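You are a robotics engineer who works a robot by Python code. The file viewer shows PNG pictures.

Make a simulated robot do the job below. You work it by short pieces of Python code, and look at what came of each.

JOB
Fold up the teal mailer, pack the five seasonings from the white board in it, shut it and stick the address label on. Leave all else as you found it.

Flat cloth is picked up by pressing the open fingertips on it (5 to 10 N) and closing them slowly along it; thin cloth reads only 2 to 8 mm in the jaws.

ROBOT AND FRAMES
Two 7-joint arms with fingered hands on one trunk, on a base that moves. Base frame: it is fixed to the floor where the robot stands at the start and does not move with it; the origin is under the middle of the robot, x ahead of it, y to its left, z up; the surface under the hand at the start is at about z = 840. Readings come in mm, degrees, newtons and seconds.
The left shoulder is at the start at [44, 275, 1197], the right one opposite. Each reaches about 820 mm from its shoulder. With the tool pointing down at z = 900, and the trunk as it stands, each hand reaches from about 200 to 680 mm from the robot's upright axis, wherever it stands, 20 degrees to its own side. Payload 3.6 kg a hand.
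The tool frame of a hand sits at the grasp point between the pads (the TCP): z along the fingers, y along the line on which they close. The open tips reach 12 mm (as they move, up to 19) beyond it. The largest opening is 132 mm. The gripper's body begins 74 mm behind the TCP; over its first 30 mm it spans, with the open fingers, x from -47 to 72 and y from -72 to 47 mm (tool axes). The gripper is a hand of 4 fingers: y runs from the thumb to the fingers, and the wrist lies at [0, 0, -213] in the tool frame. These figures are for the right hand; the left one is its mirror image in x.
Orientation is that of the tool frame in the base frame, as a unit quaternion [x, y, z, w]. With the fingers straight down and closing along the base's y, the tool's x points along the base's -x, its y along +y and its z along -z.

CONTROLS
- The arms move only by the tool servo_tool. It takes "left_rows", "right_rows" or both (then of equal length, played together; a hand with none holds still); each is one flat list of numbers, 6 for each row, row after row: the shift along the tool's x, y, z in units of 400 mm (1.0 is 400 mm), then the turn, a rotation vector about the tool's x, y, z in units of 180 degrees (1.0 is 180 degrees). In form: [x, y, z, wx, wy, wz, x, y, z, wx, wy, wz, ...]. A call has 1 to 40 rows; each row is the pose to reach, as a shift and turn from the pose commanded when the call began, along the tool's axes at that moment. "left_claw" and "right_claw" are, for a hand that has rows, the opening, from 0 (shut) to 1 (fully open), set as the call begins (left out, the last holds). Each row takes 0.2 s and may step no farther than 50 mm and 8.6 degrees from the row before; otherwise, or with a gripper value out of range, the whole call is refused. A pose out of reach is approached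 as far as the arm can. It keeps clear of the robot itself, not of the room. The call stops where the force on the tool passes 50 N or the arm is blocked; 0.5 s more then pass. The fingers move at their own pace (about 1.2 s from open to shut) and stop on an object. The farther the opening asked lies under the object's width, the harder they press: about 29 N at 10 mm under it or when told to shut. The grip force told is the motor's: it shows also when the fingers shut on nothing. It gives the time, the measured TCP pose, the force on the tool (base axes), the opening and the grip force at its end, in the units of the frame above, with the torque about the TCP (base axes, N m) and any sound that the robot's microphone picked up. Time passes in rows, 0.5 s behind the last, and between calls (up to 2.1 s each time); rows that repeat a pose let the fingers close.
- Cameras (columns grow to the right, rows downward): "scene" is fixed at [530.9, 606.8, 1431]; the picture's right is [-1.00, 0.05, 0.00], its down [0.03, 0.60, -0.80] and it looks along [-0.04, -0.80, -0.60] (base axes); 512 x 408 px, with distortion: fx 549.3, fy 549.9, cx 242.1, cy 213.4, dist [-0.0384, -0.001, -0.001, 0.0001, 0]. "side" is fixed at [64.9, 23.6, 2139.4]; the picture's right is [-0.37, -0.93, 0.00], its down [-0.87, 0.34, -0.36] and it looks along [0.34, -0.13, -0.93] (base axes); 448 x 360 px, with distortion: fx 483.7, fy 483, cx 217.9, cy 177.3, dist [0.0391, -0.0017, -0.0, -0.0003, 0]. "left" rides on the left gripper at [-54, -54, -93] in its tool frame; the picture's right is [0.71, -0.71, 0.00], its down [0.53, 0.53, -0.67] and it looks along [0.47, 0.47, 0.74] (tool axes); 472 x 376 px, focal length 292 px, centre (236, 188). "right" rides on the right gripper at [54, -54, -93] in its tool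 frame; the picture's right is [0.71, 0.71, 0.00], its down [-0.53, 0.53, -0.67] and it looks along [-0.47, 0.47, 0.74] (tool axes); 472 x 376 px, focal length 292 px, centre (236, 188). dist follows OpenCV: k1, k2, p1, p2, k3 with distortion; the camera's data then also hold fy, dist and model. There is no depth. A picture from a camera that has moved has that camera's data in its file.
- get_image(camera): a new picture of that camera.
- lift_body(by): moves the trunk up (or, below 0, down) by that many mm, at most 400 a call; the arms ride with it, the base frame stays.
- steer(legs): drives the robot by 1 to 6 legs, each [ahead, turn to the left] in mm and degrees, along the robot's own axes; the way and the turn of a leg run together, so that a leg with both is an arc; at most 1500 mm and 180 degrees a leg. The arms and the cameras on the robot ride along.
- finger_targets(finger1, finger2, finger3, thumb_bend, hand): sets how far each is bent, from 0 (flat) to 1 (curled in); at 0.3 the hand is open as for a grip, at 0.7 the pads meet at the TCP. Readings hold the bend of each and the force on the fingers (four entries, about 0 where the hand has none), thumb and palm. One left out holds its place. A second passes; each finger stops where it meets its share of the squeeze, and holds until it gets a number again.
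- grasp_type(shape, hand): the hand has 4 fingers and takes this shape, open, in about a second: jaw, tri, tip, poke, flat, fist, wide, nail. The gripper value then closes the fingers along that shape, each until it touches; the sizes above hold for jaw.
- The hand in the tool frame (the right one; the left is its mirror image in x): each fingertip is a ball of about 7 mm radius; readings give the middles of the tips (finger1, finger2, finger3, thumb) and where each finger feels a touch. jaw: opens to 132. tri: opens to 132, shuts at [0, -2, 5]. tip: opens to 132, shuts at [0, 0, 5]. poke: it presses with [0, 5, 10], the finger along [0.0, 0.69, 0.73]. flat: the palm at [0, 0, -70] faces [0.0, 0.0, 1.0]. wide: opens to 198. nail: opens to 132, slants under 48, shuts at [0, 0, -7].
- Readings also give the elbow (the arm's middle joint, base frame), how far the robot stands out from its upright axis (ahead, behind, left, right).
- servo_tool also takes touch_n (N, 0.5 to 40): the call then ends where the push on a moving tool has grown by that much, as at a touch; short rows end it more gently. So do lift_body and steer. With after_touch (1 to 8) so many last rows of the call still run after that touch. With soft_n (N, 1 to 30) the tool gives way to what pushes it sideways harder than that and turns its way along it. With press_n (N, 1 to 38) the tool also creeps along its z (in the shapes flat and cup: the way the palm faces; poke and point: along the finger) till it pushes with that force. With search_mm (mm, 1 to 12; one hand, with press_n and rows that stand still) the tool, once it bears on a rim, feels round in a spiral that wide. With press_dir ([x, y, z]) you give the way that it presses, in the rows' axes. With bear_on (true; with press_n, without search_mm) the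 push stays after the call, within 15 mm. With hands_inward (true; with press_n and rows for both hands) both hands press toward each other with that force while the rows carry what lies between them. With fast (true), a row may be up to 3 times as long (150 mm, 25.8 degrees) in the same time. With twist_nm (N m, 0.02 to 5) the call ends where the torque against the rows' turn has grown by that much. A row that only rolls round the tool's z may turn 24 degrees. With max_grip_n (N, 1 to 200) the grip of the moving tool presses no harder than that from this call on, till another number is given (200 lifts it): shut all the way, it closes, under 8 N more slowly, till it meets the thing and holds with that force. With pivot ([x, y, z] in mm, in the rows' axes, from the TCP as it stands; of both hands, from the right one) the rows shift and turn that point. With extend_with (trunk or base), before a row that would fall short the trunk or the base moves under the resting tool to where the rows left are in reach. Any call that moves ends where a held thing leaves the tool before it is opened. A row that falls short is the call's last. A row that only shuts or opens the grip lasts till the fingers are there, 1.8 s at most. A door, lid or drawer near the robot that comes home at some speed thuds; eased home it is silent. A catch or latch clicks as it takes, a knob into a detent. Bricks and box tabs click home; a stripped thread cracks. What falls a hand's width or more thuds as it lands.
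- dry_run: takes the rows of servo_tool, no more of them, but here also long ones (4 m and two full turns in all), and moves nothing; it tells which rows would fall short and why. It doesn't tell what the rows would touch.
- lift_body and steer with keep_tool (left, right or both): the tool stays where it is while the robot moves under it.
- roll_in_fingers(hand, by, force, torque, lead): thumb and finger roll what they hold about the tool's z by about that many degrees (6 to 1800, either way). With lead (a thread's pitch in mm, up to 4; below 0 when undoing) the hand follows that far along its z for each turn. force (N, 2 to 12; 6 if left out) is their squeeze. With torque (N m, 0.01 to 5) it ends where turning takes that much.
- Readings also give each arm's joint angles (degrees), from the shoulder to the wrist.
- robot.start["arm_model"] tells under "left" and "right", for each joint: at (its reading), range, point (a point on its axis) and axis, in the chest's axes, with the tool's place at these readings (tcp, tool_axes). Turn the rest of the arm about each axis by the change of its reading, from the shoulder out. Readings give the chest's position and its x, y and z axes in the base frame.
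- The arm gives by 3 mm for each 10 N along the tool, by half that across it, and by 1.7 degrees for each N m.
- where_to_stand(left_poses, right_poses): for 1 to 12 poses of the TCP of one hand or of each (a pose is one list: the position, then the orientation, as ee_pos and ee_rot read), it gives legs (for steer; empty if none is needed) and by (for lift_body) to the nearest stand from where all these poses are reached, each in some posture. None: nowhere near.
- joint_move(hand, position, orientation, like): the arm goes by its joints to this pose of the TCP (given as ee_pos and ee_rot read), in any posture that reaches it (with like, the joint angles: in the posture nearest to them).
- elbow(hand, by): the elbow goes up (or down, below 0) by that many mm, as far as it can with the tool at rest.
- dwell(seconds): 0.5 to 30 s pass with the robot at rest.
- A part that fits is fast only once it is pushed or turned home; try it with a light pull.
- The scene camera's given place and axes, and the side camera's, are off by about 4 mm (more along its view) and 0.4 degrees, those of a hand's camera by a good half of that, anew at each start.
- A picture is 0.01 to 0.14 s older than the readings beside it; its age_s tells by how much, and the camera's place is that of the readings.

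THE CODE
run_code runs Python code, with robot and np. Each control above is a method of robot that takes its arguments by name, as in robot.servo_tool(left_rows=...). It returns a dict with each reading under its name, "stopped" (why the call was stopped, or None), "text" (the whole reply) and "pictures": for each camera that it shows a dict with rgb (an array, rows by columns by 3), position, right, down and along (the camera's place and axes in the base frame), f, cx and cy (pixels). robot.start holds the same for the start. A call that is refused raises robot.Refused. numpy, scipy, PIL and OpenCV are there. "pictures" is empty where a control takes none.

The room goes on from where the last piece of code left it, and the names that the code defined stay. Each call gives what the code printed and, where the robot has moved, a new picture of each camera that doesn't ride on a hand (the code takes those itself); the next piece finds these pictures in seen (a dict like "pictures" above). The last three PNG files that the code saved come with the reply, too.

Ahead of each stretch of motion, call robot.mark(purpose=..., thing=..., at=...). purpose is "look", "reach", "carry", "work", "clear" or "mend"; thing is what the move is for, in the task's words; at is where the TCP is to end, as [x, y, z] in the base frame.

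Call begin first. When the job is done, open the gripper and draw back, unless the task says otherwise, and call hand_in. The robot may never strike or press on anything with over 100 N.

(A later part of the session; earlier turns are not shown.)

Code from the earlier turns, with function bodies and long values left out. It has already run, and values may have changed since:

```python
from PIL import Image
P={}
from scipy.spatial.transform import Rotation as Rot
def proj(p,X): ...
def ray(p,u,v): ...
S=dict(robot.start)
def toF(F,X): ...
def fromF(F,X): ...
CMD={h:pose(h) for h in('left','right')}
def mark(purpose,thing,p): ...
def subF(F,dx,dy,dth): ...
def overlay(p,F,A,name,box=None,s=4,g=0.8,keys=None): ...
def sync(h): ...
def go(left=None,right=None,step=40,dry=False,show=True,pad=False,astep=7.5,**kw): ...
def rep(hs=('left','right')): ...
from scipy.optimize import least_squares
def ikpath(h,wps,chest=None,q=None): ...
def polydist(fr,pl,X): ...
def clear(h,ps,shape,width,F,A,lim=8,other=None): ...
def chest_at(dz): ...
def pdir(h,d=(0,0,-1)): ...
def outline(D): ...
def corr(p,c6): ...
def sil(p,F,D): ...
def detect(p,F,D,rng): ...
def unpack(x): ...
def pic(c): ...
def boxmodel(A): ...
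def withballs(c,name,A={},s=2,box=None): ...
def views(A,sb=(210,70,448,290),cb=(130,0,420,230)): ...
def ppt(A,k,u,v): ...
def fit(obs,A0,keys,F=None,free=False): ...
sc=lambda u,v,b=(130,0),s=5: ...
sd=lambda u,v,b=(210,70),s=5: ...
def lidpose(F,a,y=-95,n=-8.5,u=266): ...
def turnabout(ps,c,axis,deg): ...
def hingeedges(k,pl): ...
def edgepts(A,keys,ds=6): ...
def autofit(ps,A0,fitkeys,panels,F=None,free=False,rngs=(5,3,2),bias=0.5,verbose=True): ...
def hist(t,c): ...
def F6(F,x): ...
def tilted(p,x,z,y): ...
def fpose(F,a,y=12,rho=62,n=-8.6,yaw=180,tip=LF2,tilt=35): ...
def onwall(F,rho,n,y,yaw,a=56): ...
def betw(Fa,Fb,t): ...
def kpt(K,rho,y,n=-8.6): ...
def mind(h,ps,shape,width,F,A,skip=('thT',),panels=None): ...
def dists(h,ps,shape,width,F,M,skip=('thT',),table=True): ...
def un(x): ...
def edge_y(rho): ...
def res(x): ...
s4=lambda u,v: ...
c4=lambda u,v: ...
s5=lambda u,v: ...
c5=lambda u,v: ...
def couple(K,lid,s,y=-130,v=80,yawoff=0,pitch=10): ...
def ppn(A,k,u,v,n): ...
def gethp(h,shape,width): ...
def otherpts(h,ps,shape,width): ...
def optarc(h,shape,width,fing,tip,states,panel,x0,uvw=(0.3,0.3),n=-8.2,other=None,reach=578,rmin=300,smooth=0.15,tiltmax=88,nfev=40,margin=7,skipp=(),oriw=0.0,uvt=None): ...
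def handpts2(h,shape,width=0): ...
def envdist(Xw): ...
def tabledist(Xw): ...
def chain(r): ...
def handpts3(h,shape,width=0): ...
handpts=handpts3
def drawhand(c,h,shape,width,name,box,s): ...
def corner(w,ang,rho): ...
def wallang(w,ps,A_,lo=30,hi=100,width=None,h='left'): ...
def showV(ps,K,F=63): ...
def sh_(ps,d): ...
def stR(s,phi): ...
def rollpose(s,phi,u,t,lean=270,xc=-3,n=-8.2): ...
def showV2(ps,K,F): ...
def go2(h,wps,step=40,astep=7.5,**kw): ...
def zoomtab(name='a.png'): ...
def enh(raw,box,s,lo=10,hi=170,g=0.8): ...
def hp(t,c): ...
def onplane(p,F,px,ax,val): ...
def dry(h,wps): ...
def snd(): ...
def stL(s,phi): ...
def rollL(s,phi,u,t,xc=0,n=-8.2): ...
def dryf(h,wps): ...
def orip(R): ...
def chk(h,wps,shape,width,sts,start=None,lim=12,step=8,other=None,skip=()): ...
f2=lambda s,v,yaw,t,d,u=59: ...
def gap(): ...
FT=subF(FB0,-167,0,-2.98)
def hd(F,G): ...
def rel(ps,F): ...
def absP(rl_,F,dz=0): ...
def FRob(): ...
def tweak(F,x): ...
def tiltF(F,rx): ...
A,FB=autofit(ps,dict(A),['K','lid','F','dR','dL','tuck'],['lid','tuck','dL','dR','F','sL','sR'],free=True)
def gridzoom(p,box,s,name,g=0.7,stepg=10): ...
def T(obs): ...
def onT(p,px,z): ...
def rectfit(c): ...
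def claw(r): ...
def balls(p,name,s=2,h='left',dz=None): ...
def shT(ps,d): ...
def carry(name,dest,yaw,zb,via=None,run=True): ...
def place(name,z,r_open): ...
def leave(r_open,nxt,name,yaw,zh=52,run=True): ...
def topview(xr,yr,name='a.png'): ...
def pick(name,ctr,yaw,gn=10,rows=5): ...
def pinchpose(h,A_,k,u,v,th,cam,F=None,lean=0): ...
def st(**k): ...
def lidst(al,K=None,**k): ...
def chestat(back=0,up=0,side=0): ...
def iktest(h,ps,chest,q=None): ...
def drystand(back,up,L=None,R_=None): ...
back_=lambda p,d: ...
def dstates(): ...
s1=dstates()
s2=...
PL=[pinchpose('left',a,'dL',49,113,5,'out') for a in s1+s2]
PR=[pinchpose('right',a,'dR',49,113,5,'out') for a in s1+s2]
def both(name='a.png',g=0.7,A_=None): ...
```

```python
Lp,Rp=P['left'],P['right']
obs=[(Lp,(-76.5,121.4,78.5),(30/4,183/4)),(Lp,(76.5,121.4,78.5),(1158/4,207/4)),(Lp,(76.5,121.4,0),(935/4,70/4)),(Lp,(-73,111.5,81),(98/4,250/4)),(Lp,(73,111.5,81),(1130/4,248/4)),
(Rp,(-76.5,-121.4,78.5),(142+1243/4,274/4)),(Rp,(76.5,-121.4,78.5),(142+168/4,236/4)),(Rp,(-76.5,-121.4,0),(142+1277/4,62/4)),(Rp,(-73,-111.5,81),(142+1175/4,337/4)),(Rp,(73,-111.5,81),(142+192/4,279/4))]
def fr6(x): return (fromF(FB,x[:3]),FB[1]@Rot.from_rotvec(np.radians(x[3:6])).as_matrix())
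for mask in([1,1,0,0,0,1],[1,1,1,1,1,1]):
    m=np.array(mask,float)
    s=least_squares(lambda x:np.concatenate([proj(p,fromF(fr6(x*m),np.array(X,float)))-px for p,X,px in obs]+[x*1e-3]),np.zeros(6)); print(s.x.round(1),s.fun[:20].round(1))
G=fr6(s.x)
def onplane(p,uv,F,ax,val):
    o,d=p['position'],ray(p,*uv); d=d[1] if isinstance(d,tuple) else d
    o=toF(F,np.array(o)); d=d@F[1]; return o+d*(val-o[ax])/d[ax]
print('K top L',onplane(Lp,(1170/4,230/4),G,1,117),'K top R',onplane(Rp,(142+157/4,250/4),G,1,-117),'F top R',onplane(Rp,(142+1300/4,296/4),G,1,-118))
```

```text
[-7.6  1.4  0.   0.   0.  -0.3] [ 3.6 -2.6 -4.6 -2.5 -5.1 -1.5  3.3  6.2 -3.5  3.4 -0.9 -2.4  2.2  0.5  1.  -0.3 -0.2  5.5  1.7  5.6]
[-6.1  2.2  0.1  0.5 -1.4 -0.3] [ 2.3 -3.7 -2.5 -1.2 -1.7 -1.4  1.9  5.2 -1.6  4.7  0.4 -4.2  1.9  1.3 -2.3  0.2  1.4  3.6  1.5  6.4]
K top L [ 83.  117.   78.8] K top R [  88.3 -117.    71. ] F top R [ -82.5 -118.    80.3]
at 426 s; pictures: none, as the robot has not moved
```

```python
s3=[lidst(al,K,dL=d,dR=d) for al,K,d in((59,87.3,100),(54,86.4,100),(49,85.5,100),(44,84.7,99),(40.5,84.2,97),(37.5,84,94))]
PL3=[pinchpose('left',a,'dL',49,113,5,'out') for a in s3]; PR3=[pinchpose('right',a,'dR',49,113,5,'out') for a in s3]
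d=drystand(0,0,PL3,PR3); print(d)
if 'short' not in d:
    mark('work','lid of the mailer',PR3[-1][0]); go(left=PL3,right=PR3)
    pic('side');pic('scene'); both(A_=s3[-1])
    overlay(P['side'],FB,s3[-1],'b.png',(0,100,200,270),6); overlay(P['scene'],FB,s3[-1],'c.png',(0,100,330,408),3)
    print(S['left_wrist_torque'],S['right_wrist_torque'])
```

```text
every row is in reach
t 428.0 stopped None
left tcpB [-40.7 106.7 111.2] F_B [-0.9  0.3 -0.7] w 0.2 ff [31.7, 24.2, 30.2, 0.0, 37.1, 0.0] err [-1.6  0.1  0. ] roterr [-0.4  0.4  0.1]
   tips [[-39.1, 109.2, 104.7], [-39.6, 100.5, 104.5], [-32.9, 101.4, 114.1], [-34.1, 111.4, 111.6]] q [85.3, 33.6, -89.3, 129.5, -154.7, 101.6, 162.5]
right tcpB [ -40.9 -105.5  109.7] F_B [0.7 1.2 2.7] w 4.7 ff [31.6, 25.2, 29.5, 0.1, 27.3, 0.1] err [-1.9  1.  -1.5] roterr [ 0.2 -0.1  0.2]
   tips [[-40.7, -110.2, 103.0], [-40.0, -99.6, 103.5], [-34.3, -100.1, 113.1], [-35.7, -110.2, 110.7]] q [91.8, 44.5, -100.5, 138.2, -155.0, 97.3, 171.9]
  >> left_touch: [[-4.2, 0.7, 6.3], [-2.8, 5.2, 7.2], [5.9, -2.9, 7.9], [1.1, -2.6, 4.7]]
  >> right_touch: [[5.2, 2.2, 8.7], [3.1, 5.1, 7.5], [-6.8, -2.4, 7.5], [-2.3, -4.2, 4.4]]
[-0.03, -0.03, -0.16] [-0.07, 0.02, 0.11]
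at 428 s; pictures: scene, side, a.png, b.png, c.png
```

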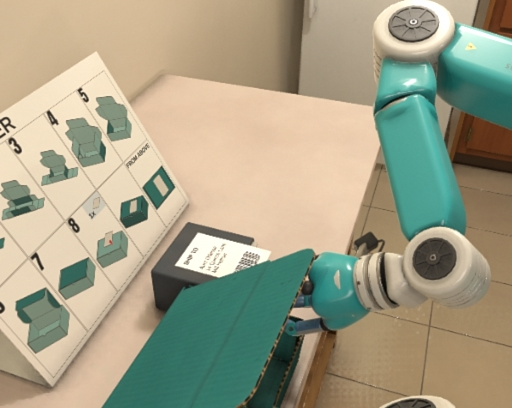

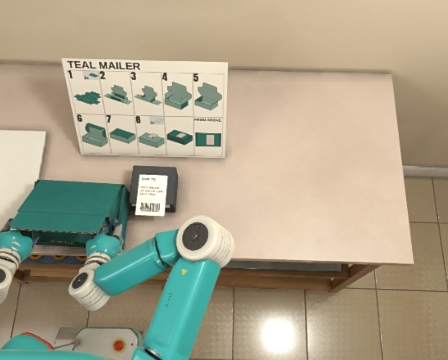

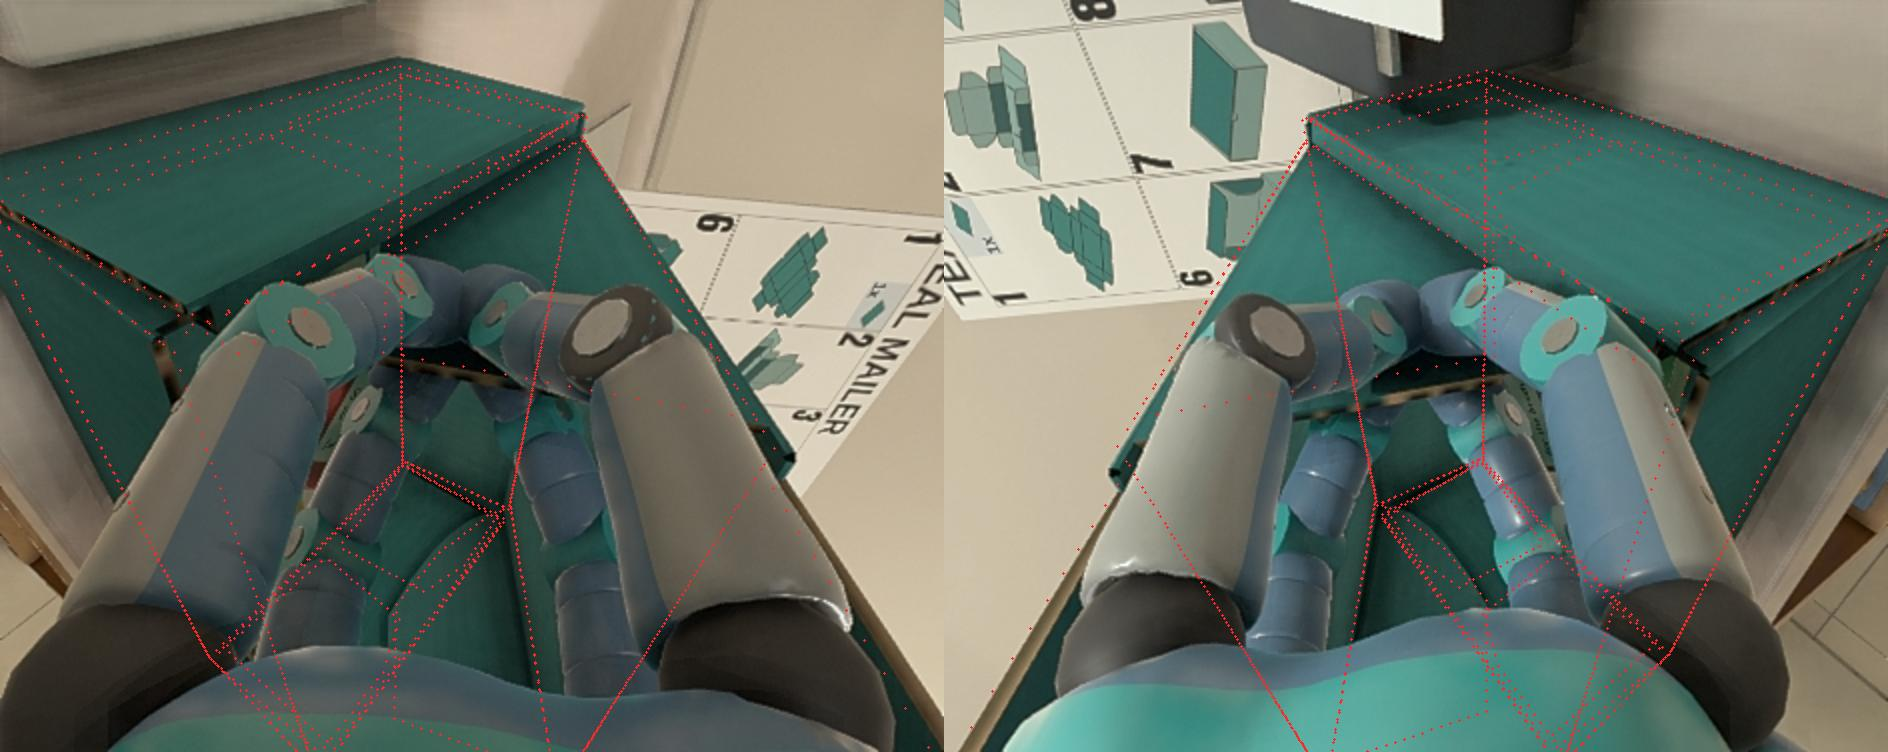

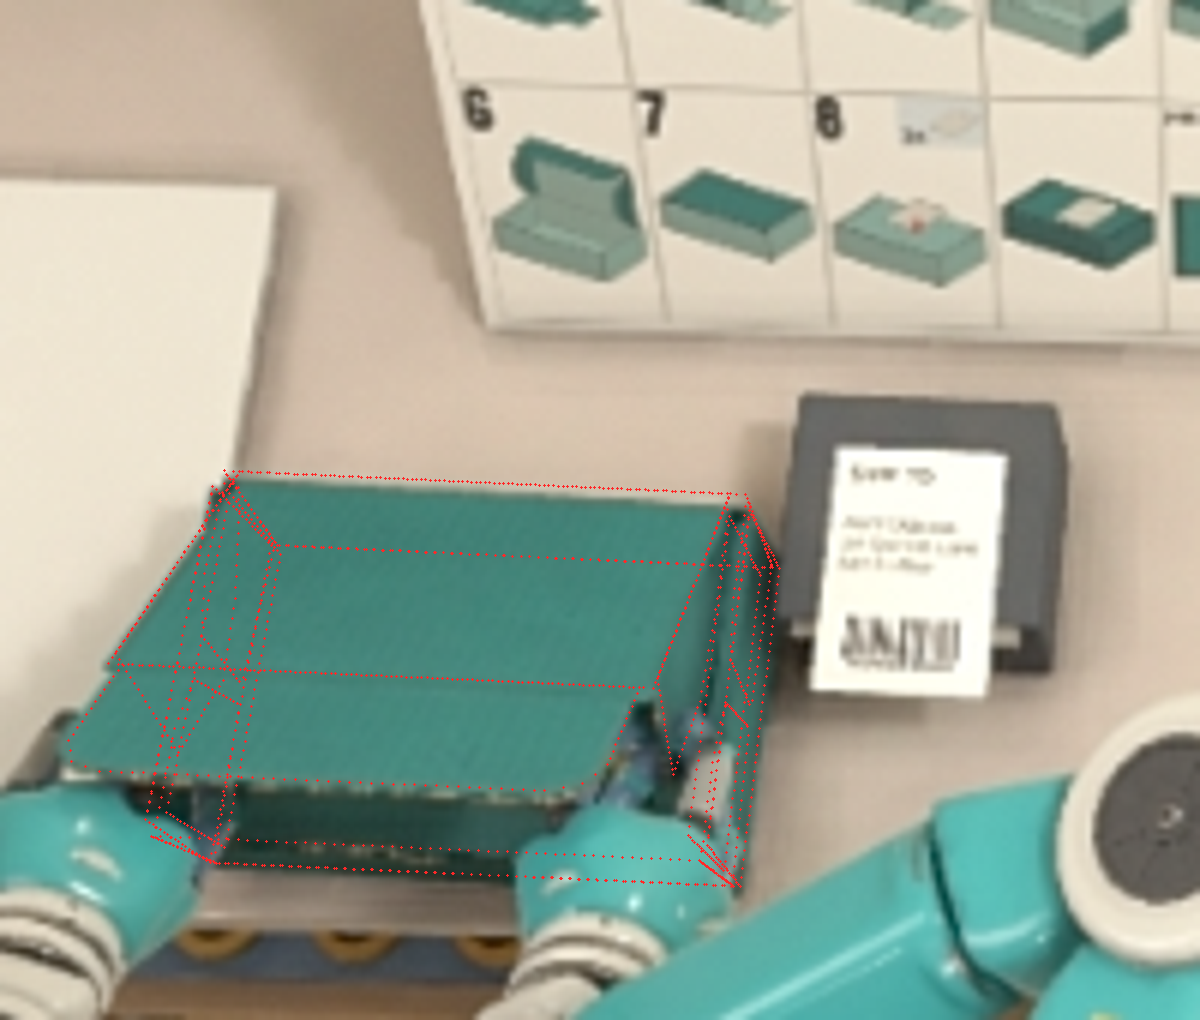

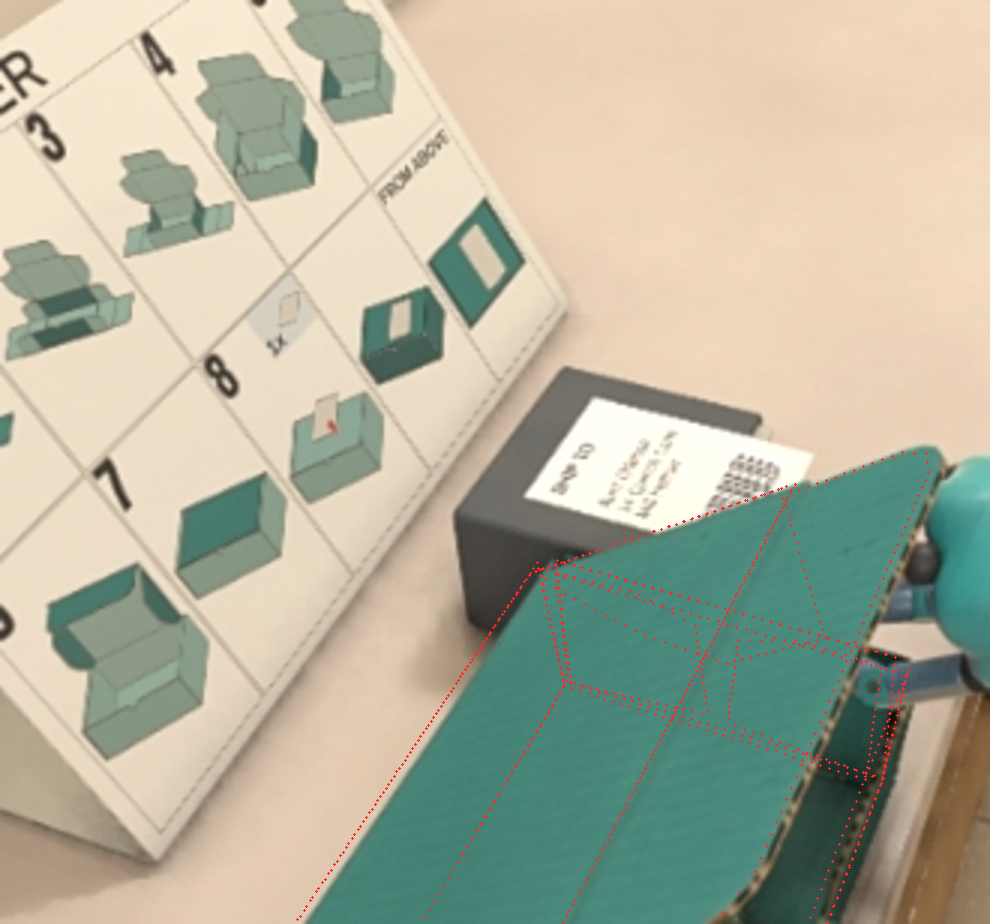

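```python
Lp,Rp=P['left'],P['right']
A1,G1=autofit([P['side'],P['scene'],Lp,Rp],s3[-1],['K','lid','tuck'],['lid','tuck','K','sL','sR','F'],free=True)
print(180-A1['K']-A1['lid'])
enh(Lp,(0,20,330,220),4,0,170,0.7).save('a.png'); enh(Rp,(142,20,472,220),4,0,170,0.7).save('b.png')
overlay(P['side'],G1,A1,'c.png',(0,160,160,270),8)
```

```text
{'K': 93.6, 'lid': 45.2, 'tuck': -0.7} [-0.7  3.4 -1. ] [14, 15, 13, 0] rms 1.02
41.15918333207958
at 428 s; pictures: a.png, b.png, c.png
```

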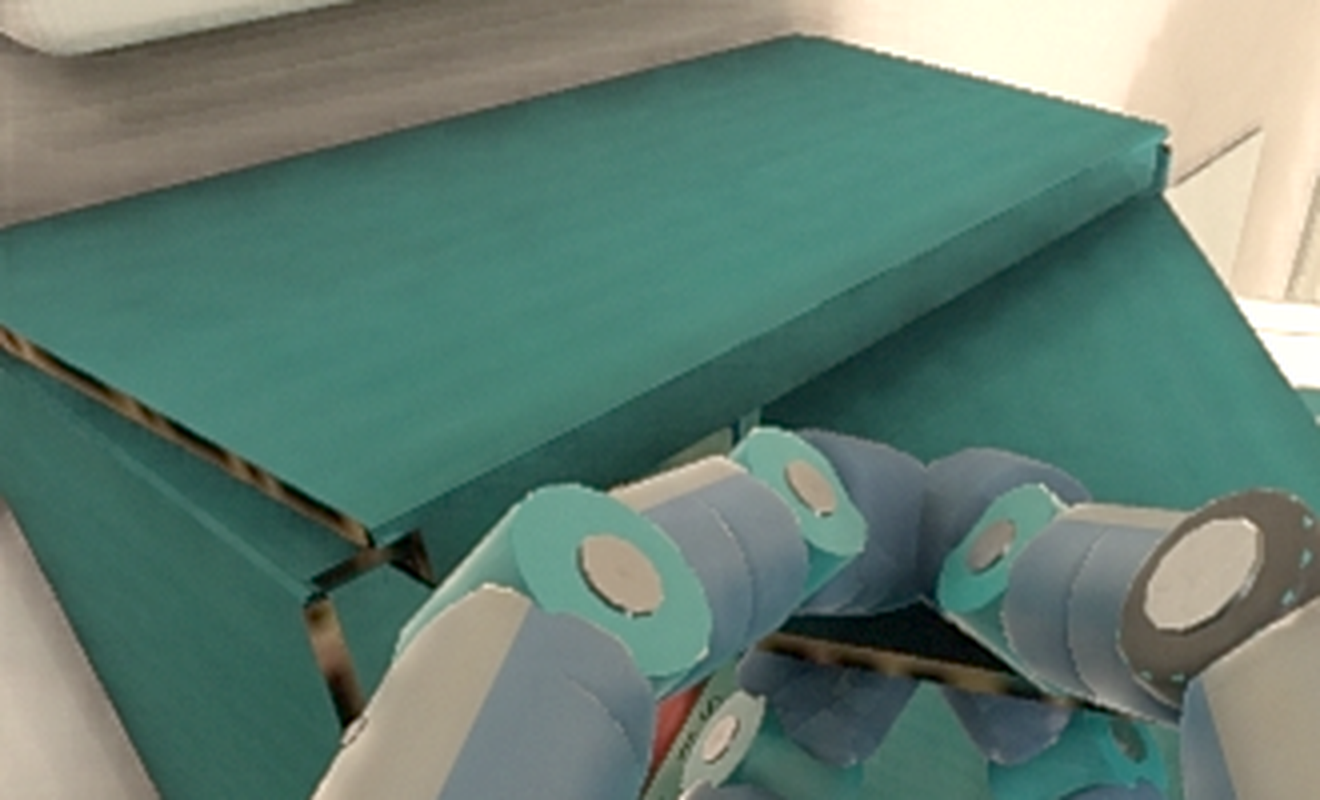

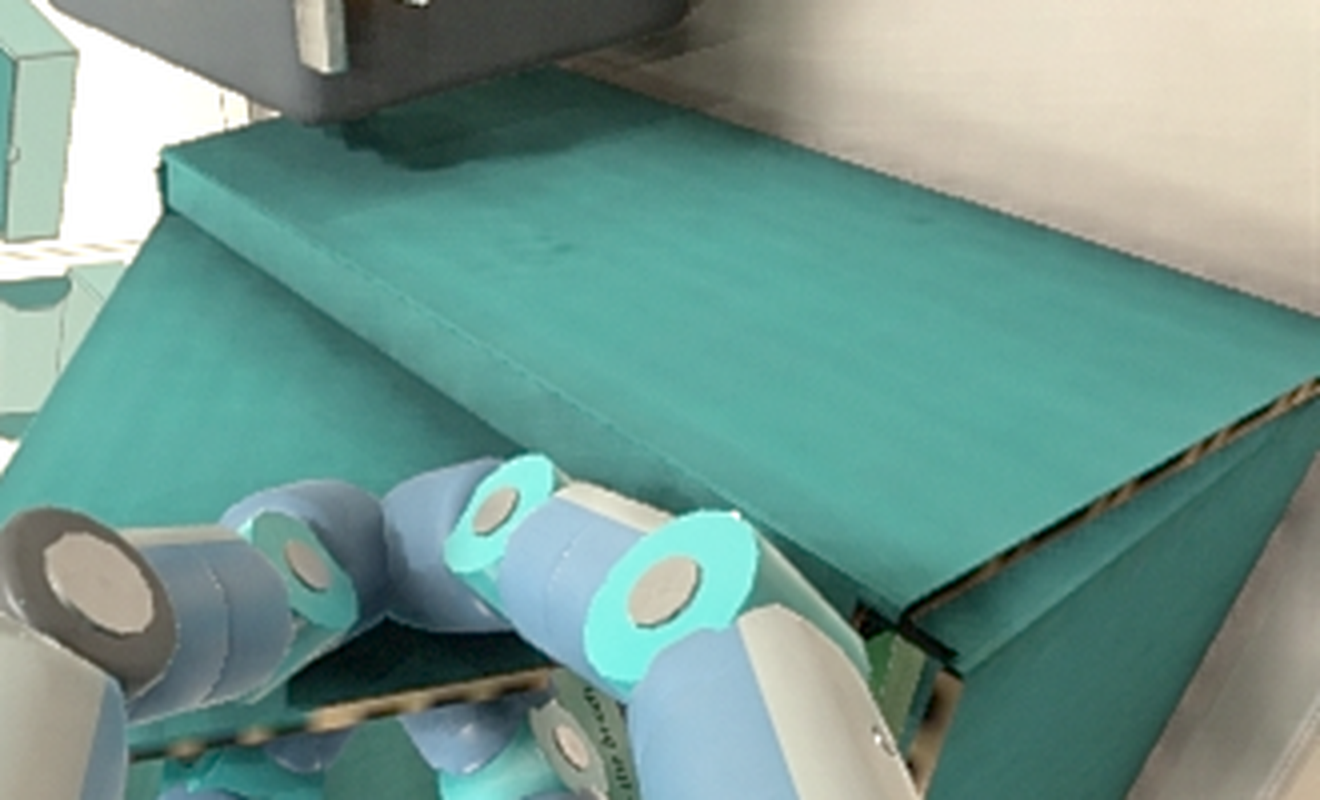

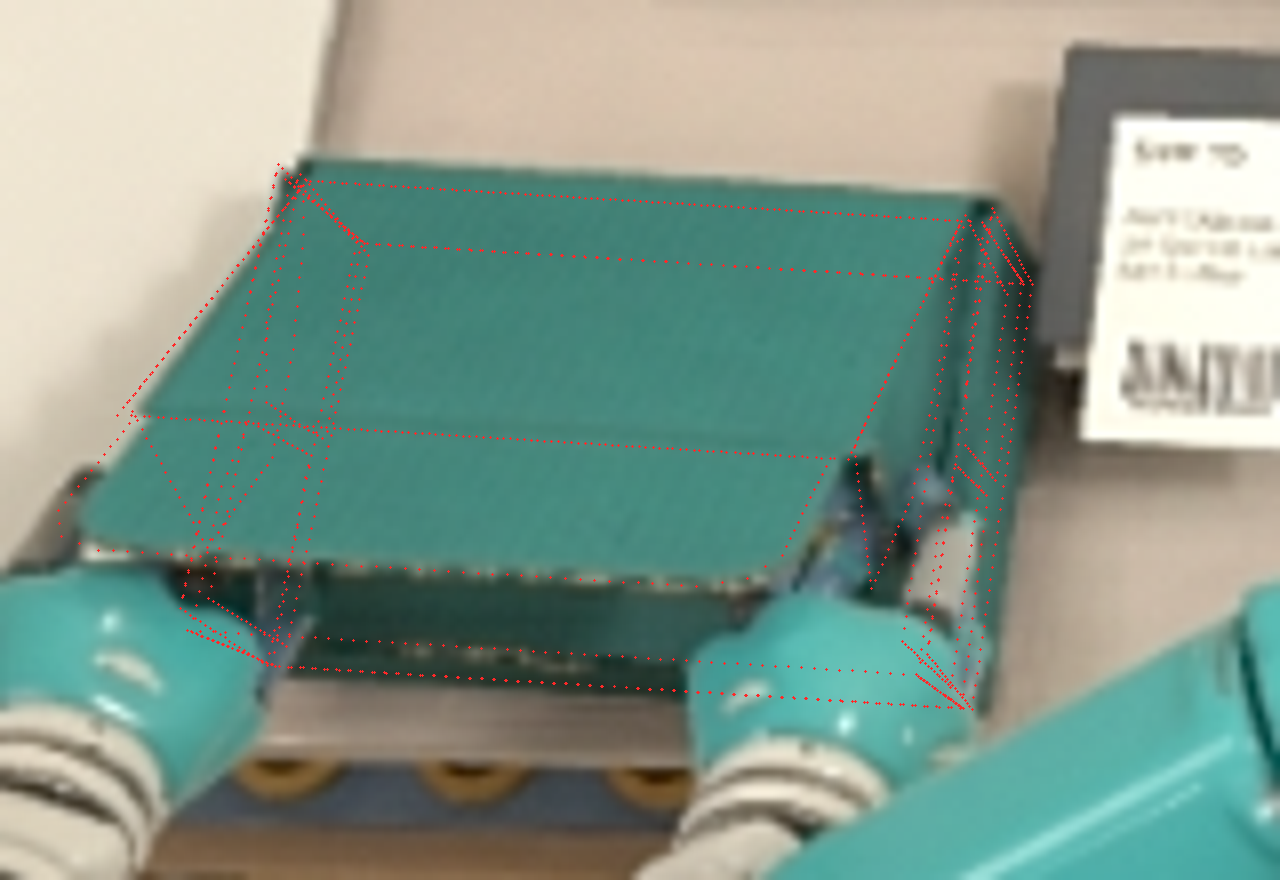

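```python
Sd=P['side']
ob=[(Lp,(-76.5,121.4,78.5),(370/4,20+538/4)),(Lp,(76.5,121.4,78.5),(1168/4,20+130/4)),(Lp,(76.5,121.4,0),(800/4,20+35/4)),
(Rp,(-76.5,-121.4,78.5),(142+905/4,20+608/4)),(Rp,(76.5,-121.4,78.5),(142+165/4,20+152/4))]
s=least_squares(lambda x:np.concatenate([proj(p,fromF(subF(FB,*x),np.array(X,float)))-px for p,X,px in ob]),np.zeros(3)); print(s.x,s.fun.round(1))
G=subF(FB,*s.x)
print('F top',onplane(Lp,(305/4,20+597/4),G,1,118.3),onplane(Rp,(142+962/4,20+672/4),G,1,-118.3))
o2=[(Sd,'lid',0,110,(312/8,160+157/8)),(Sd,'lid',0,-110,(970/8,160+197/8)),(Sd,'lid',149.5,110,(140/8,160+408/8)),(Sd,'lid',149.5,-110,(850/8,160+455/8)),(P['scene'],'tuck',66,-98,(930/3,100+447/3)),(P['scene'],'lid',149.5,-110,(792/3,100+487/3))]
A1=fit(o2,s3[-1],['K','lid','tuck'],G); print(180-A1['K']-A1['lid'])
overlay(P['side'],G,A1,'c.png',(0,160,160,270),8); overlay(P['scene'],G,A1,'b.png',(60,200,360,408),4)
```

```text
[-2.8  1.9 -0.3] [ 1.8 -0.4 -3.   0.9 -2.8  0.3 -0.3 -0.4  1.9  2.2]
F top [-83.  118.3  77. ] [ -83.2 -118.3   78.2]
{'K': 84.5, 'lid': 56.9, 'tuck': -2.2} [] res [ 0.2 -0.1 -0.2 -0.9 -0.7 -0.3  1.5 -1.6 -0.9  0.7  2.4 -0.9]
38.62807280108286
at 428 s; pictures: c.png, b.png
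```

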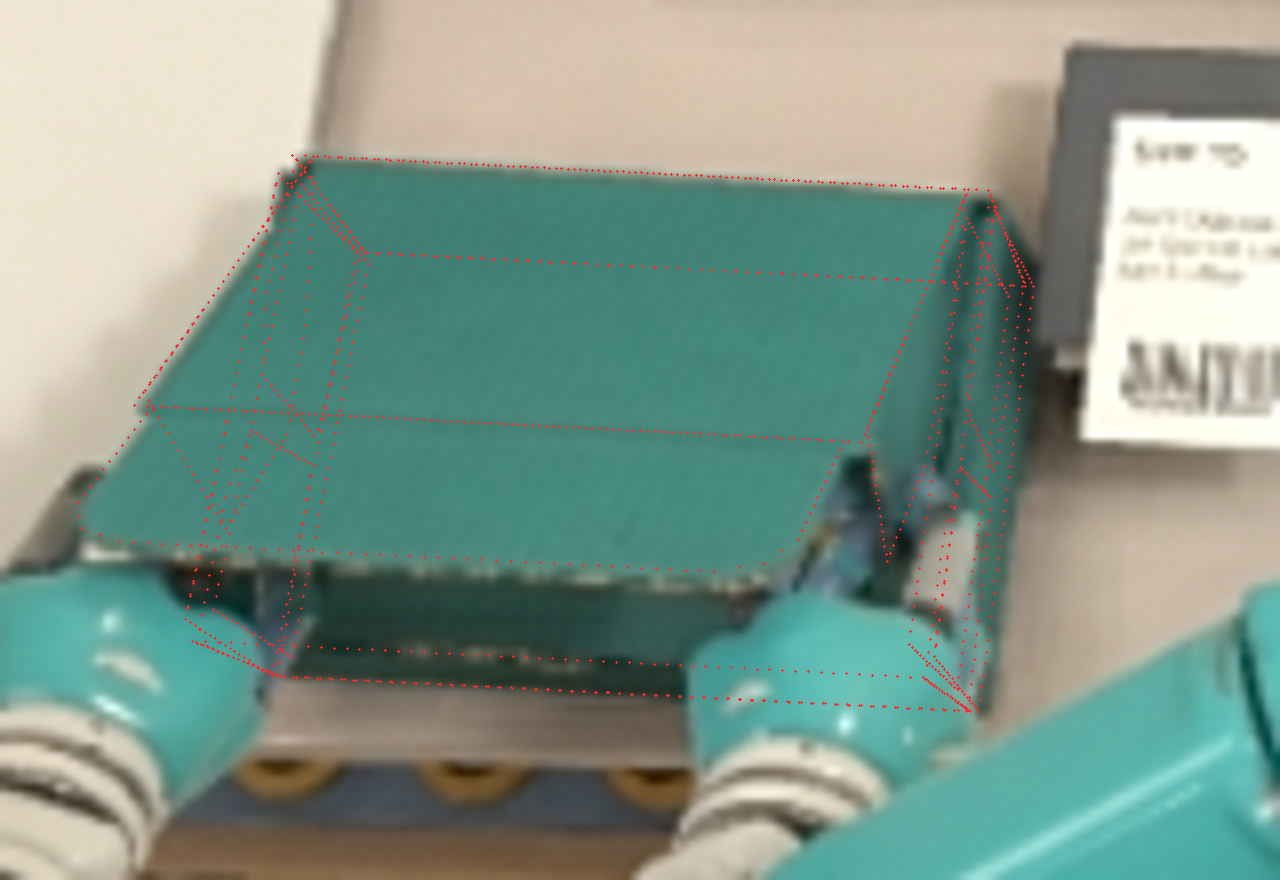

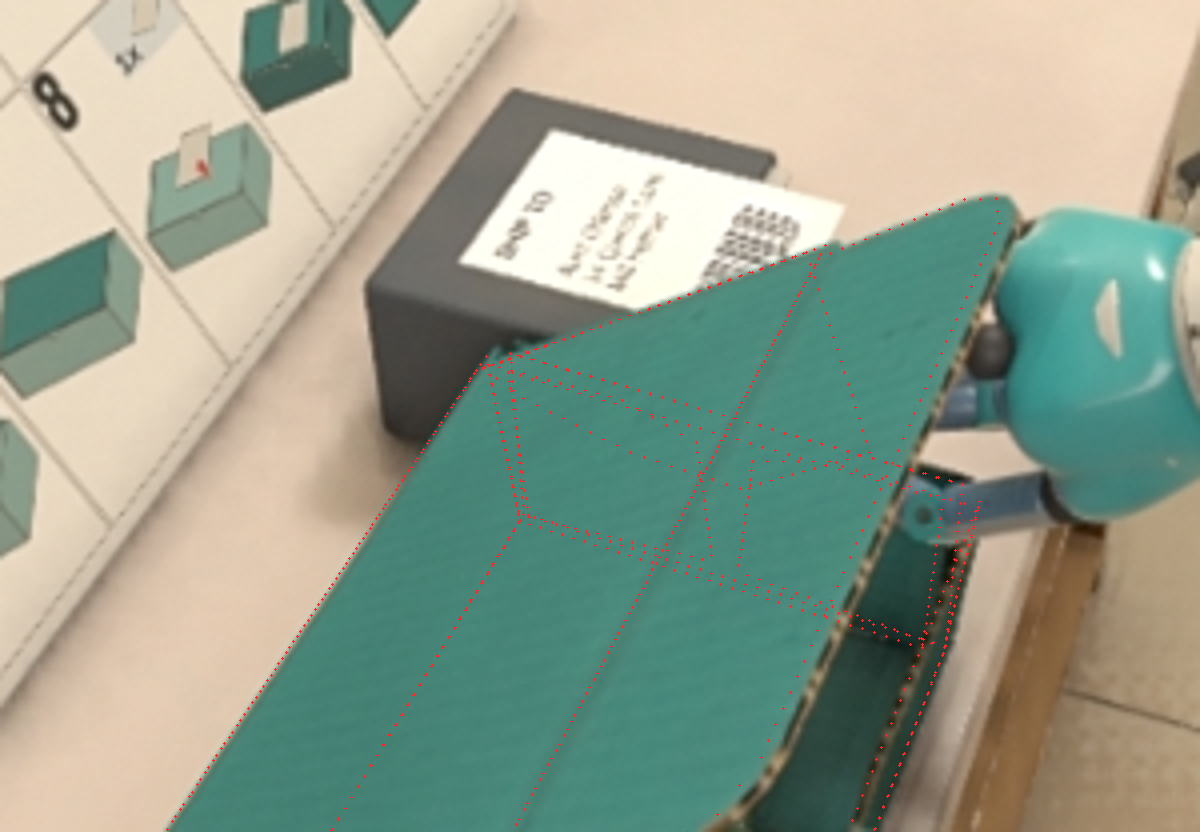

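```python
FB=G; A=st(K=85.3,lid=180-85.3-38,tuck=-1.5,dL=89,dR=93)
def mind(h,p,shape,width,a,skip=()):
    names,X,rad=handpts(h,shape,width); XF=toF(FB,X@p[1].T+p[0]); best=(99,'')
    for k,(fr,pl) in boxmodel(a).items():
        if k in skip: continue
        d=polydist(fr,pl,XF)-rad; i=d.argmin()
        if d[i]<best[0]: best=(round(float(d[i]),1),k+'/'+names[i])
    return best
for u,v in((45,90),(50,90),(55,88),(58,85)):
  for th in(10,20,30):
    print(u,v,th,[mind('left',pinchpose('left',st(tuck=t),'tuck',u,v,th,'-'),'jaw',4,st(tuck=t),('tuck',)) for t in(75,80,85,90)])
```

```text
45 90 10 [(2.8, 'dL/f1b'), (0.1, 'dL/f1b'), (-2.2, 'dL/f1b'), (-5.2, 'dL/f1b')]
45 90 20 [(6.0, 'dL/f1b'), (2.7, 'dL/f1b'), (-0.7, 'dL/f1b'), (-4.2, 'dL/f1b')]
45 90 30 [(8.4, 'dL/f1b'), (4.7, 'dL/f1b'), (-0.5, 'sL/f2a'), (-4.3, 'rL/f2a')]
50 90 10 [(5.4, 'dL/f1b'), (2.2, 'dL/f1b'), (-0.8, 'dL/f1b'), (-3.5, 'dL/f1b')]
50 90 20 [(8.5, 'dL/f1b'), (5.1, 'dL/f1b'), (1.4, 'dL/f1b'), (-2.5, 'dL/f1b')]
50 90 30 [(11.2, 'dL/f1b'), (4.5, 'F/f2a'), (-1.0, 'F/f2a'), (-6.2, 'rL/f2a')]
55 88 10 [(7.5, 'dL/f1b'), (3.7, 'dL/f1b'), (-0.1, 'dL/f1b'), (-3.5, 'dL/f1b')]
55 88 20 [(10.5, 'dL/f1b'), (4.6, 'F/f2a'), (-1.4, 'sL/f2a'), (-6.0, 'rL/f2a')]
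55 88 30 [(11.9, 'F/f2a'), (3.3, 'F/f2a'), (-4.1, 'F/f2a'), (-6.5, 'sL/f2a')]
58 85 10 [(7.7, 'dL/f1b'), (4.0, 'dL/f1b'), (0.2, 'sL/f2a'), (-3.6, 'dL/f1b')]
58 85 20 [(11.5, 'dL/f1b'), (3.5, 'F/f2a'), (-2.7, 'F/f2a'), (-7.5, 'rL/f2a')]
58 85 30 [(12.5, 'F/f2a'), (3.5, 'F/f2a'), (-5.4, 'F/f2a'), (-7.9, 'eFL/f2a')]
at 428 s; pictures: none, as the robot has not moved
```

```python
def blend(a,b,t,d=(0,0,0)):
    return sh_((a[0]*(1-t)+b[0]*t,a[1]@Rot.from_rotvec(Rot.from_matrix(a[1].T@b[1]).as_rotvec()*t).as_matrix()),d)
tp=lambda a,**k:pinchpose('left',a,'tuck',50,90,20,'-',**k)
c0=CMD['left']; q1=back_(c0,10); q2=sh_(back_(c0,27),[0,3,0]); g=tp(A); pre=back_(g,40)
wl=[sh_(c0,[0,1,0]),sh_(c0,[0,2,0]),q2+(14,),blend(q2,pre,0.3,(0,22,-6))+(30,),blend(q2,pre,0.65,(0,24,-4))+(30,),pre+(30,)]
chk('left',wl+[g],'jaw',32,A,lim=12,other=(CMD['right'],'jaw',4)); print(dryf('left',wl+[g]+[tp(st(tuck=t)) for t in(20,40,60,80)]))
ikpath('left',wl[2:]+[g]+[tp(st(tuck=t)) for t in(20,40,60,80)])
```

```text
0 [-37. 105. 111.] dL/f1T:1 dL/f1c:4 dL/thT:4 rL/f1T:6 sL/f1T:6 dL/thc:7 dL/f1b:8
1 [-37. 106. 111.] dL/f1T:2 dL/f1c:5 dL/thT:5 rL/f1T:6 sL/f1T:6 dL/thc:8 iL/f1T:8
2 [-60. 107. 126.] dL/f1T:2 dL/thT:5 dL/f1c:6 dL/thc:8 rL/f1T:9 sL/f1T:9 dL/f3T:10 tuck/body:12
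3 [-67. 137. 146.] dL/f3T:7 tuck/f3a:9 tuck/f3b:10
4 [-76. 147. 178.] 
5 [-85. 132. 212.] 
6 [-75.  95. 204.] tuck/f2T:8 tuck/f3T:8 tuck/f1T:8 tuck/thT:8 tuck/f1c:11 tuck/f2c:11 tuck/f3c:11
left hand would fall short: row 7, 9 (row 7: joint 4, 5 at its end (1 is at the shoulder); short by 7.0 mm and 4.0 degrees; another posture of the arm reaches the last pose; with extend_with the robot looks for a place from which the rows are in reach)
0 [  87.   33.  -89.  134. -152.  106.  165.] err 0 0 elbow [-163.  990.  308.]
1 [  33.   28.  -33.  141. -161.   92.  100.] err 14 2 elbow [-296. 1054.   72.]
2 [  23.   36.  -13.  141. -126.   70.   82.] err 0 0 elbow [-344. 1108.   69.]
3 [ 24.  32.  -6. 128. -92.  65.  58.] err 0 0 elbow [-336. 1094.   65.]
4 [ 28.  31. -14. 126. -98.  61.  61.] err 0 0 elbow [-319. 1079.   67.]
5 [  20.   30.  -16.  128. -100.   51.   35.] err 0 0 elbow [-359. 1083.   46.]
6 [ 14.  27. -17. 126. -94.  45.   4.] err 0 0 elbow [-392. 1075.   27.]
7 [ 10.  21. -16. 119. -83.  46. -33.] err 0 0 elbow [-415. 1048.   10.]
8 [ 10.  16. -13. 110. -72.  53. -67.] err 0 0 elbow [-416. 1022.    1.]
at 428 s; pictures: scene, side
```

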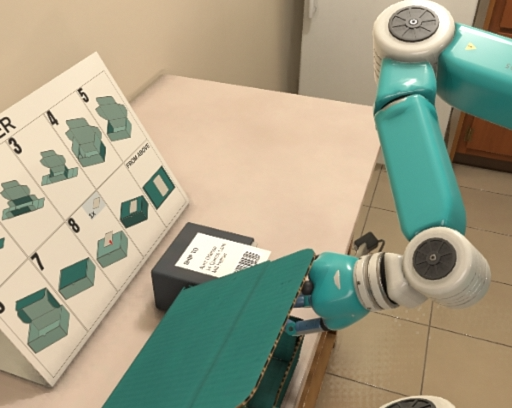

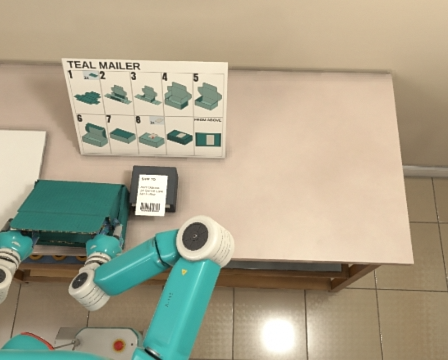

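```python
for d1,d2 in(((12,30,-6),(25,34,-4)),((20,45,-8),(35,45,-4)),((18,40,-14),(30,36,-10))):
    wl=[sh_(c0,[0,1,0]),sh_(c0,[0,2,0]),q2+(14,),blend(q2,pre,0.08,(0,26,-4))+(30,),blend(q2,pre,0.3,d1)+(30,),blend(q2,pre,0.65,d2)+(30,),pre+(30,)]
    chk('left',wl[2:],'jaw',32,A,lim=10,other=(CMD['right'],'jaw',4)); print(dryf('left',wl+[g]+[tp(st(tuck=t)) for t in(20,40,60,80)]))
```

```text
0 [-60. 107. 126.] dL/f1T:1 dL/f1c:4 dL/thT:4 dL/thc:7 rL/f1T:9 sL/f1T:9 dL/thb:10
1 [-62. 135. 129.] dL/f3T:1 dL/f3c:9 dL/f2T:10
2 [-55. 145. 146.] dL/f3T:8
3 [-51. 157. 178.] 
4 [-85. 132. 212.] 
every row is in reach
0 [-60. 107. 126.] dL/f1T:1 dL/f1c:4 dL/thT:4 dL/thc:7 rL/f1T:9 sL/f1T:9 dL/thb:10
1 [-62. 135. 129.] dL/f3T:1 dL/f3c:9 dL/f2T:10
2 [-47. 160. 144.] dL/f3T:9
3 [-41. 168. 178.] 
4 [-85. 132. 212.] 
every row is in reach
0 [-60. 107. 126.] dL/f1T:1 dL/f1c:4 dL/thT:4 dL/thc:7 rL/f1T:9 sL/f1T:9 dL/thb:10
1 [-62. 135. 129.] dL/f3T:1 dL/f3c:9 dL/f2T:10
2 [-49. 155. 138.] dL/f3T:9
3 [-46. 159. 172.] 
4 [-85. 132. 212.] 
every row is in reach
at 428 s; pictures: scene, side
```

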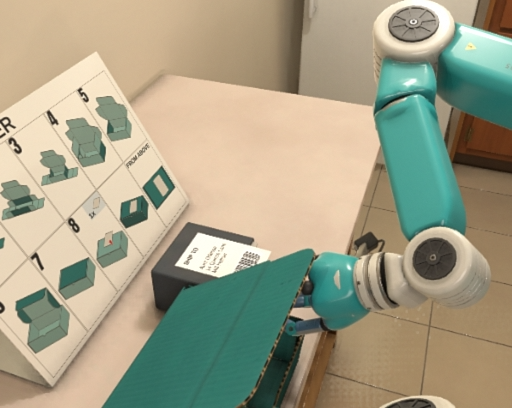

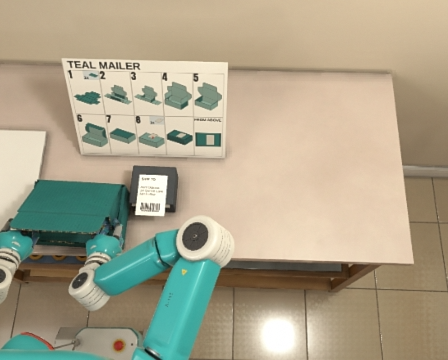

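```python
q2=sh_(back_(c0,35),[0,3,-2])
wl=[sh_(c0,[0,1,0]),sh_(c0,[0,2,0]),q2+(14,),blend(q2,pre,0.08,(2,28,-4))+(30,),blend(q2,pre,0.3,(16,34,-8))+(30,),blend(q2,pre,0.65,(26,32,-4))+(30,),pre+(30,)]
chk('left',wl[2:],'jaw',32,A,lim=10,other=(CMD['right'],'jaw',4)); d=dryf('left',wl+[g]); print(d)
if 'every' in d:
    mark('reach','tuck flap of the mailer',g[0]); go2('left',wl,left_claw=claw(23)); rep(['right'])
    pic('side');pic('scene'); pic('left'); overlay(P['left'],FB,A,'a.png',(0,0,472,376),2)
    overlay(P['side'],FB,A,'c.png',(0,160,160,270),8); overlay(P['scene'],FB,A,'b.png',(60,200,360,408),4); print(toF(FT,np.array(S['left_elbow'])))
```

```text
0 [-66. 107. 128.] dL/f1T:1 dL/thT:3 dL/f1c:4 dL/thc:7 rL/f1T:9 sL/f1T:9 dL/thb:10
1 [-66. 137. 131.] dL/f3T:7
2 [-56. 149. 145.] 
3 [-53. 155. 179.] 
4 [-85. 132. 212.] 
every row is in reach
t 432.5 stopped None
left tcpB [-85.8 132.4 212.8] F_B [-1.1  0.6  0.5] w 31.6 ff [0.1, 0.0, 0.0, 0.0, 0.0, 0.0] err [-0.4  0.1  0.5] roterr [0.  0.2 0.6]
   tips [[-83.2, 132.3, 188.5], [-107.2, 122.4, 208.1], [-85.8, 122.0, 234.2], [-63.0, 133.5, 214.9]] q [34.6, 61.6, -29.9, 128.9, -77.3, 32.2, 55.8]
t 432.5 stopped None
right tcpB [ -37.7 -107.8  109.2] F_B [0.1 0.2 1.8] w 5.3 ff [32.1, 25.8, 29.6, 0.0, 27.7, 0.0] err [-2.   0.9 -2. ] roterr [-0.   0.1  0. ]
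   tips [[-37.4, -112.5, 102.5], [-36.8, -101.9, 103.0], [-31.1, -102.3, 112.6], [-32.4, -112.4, 110.2]] q [91.6, 44.4, -100.7, 138.1, -155.0, 97.3, 172.0]
  >> right_touch: [[5.4, 1.8, 7.6], [2.5, 4.8, 7.4], [-5.7, -2.8, 6.9], [-1.6, -3.5, 3.0]]
[-221.3 1179.9  186.1]
at 432 s; pictures: scene, side, a.png, c.png, b.png
```

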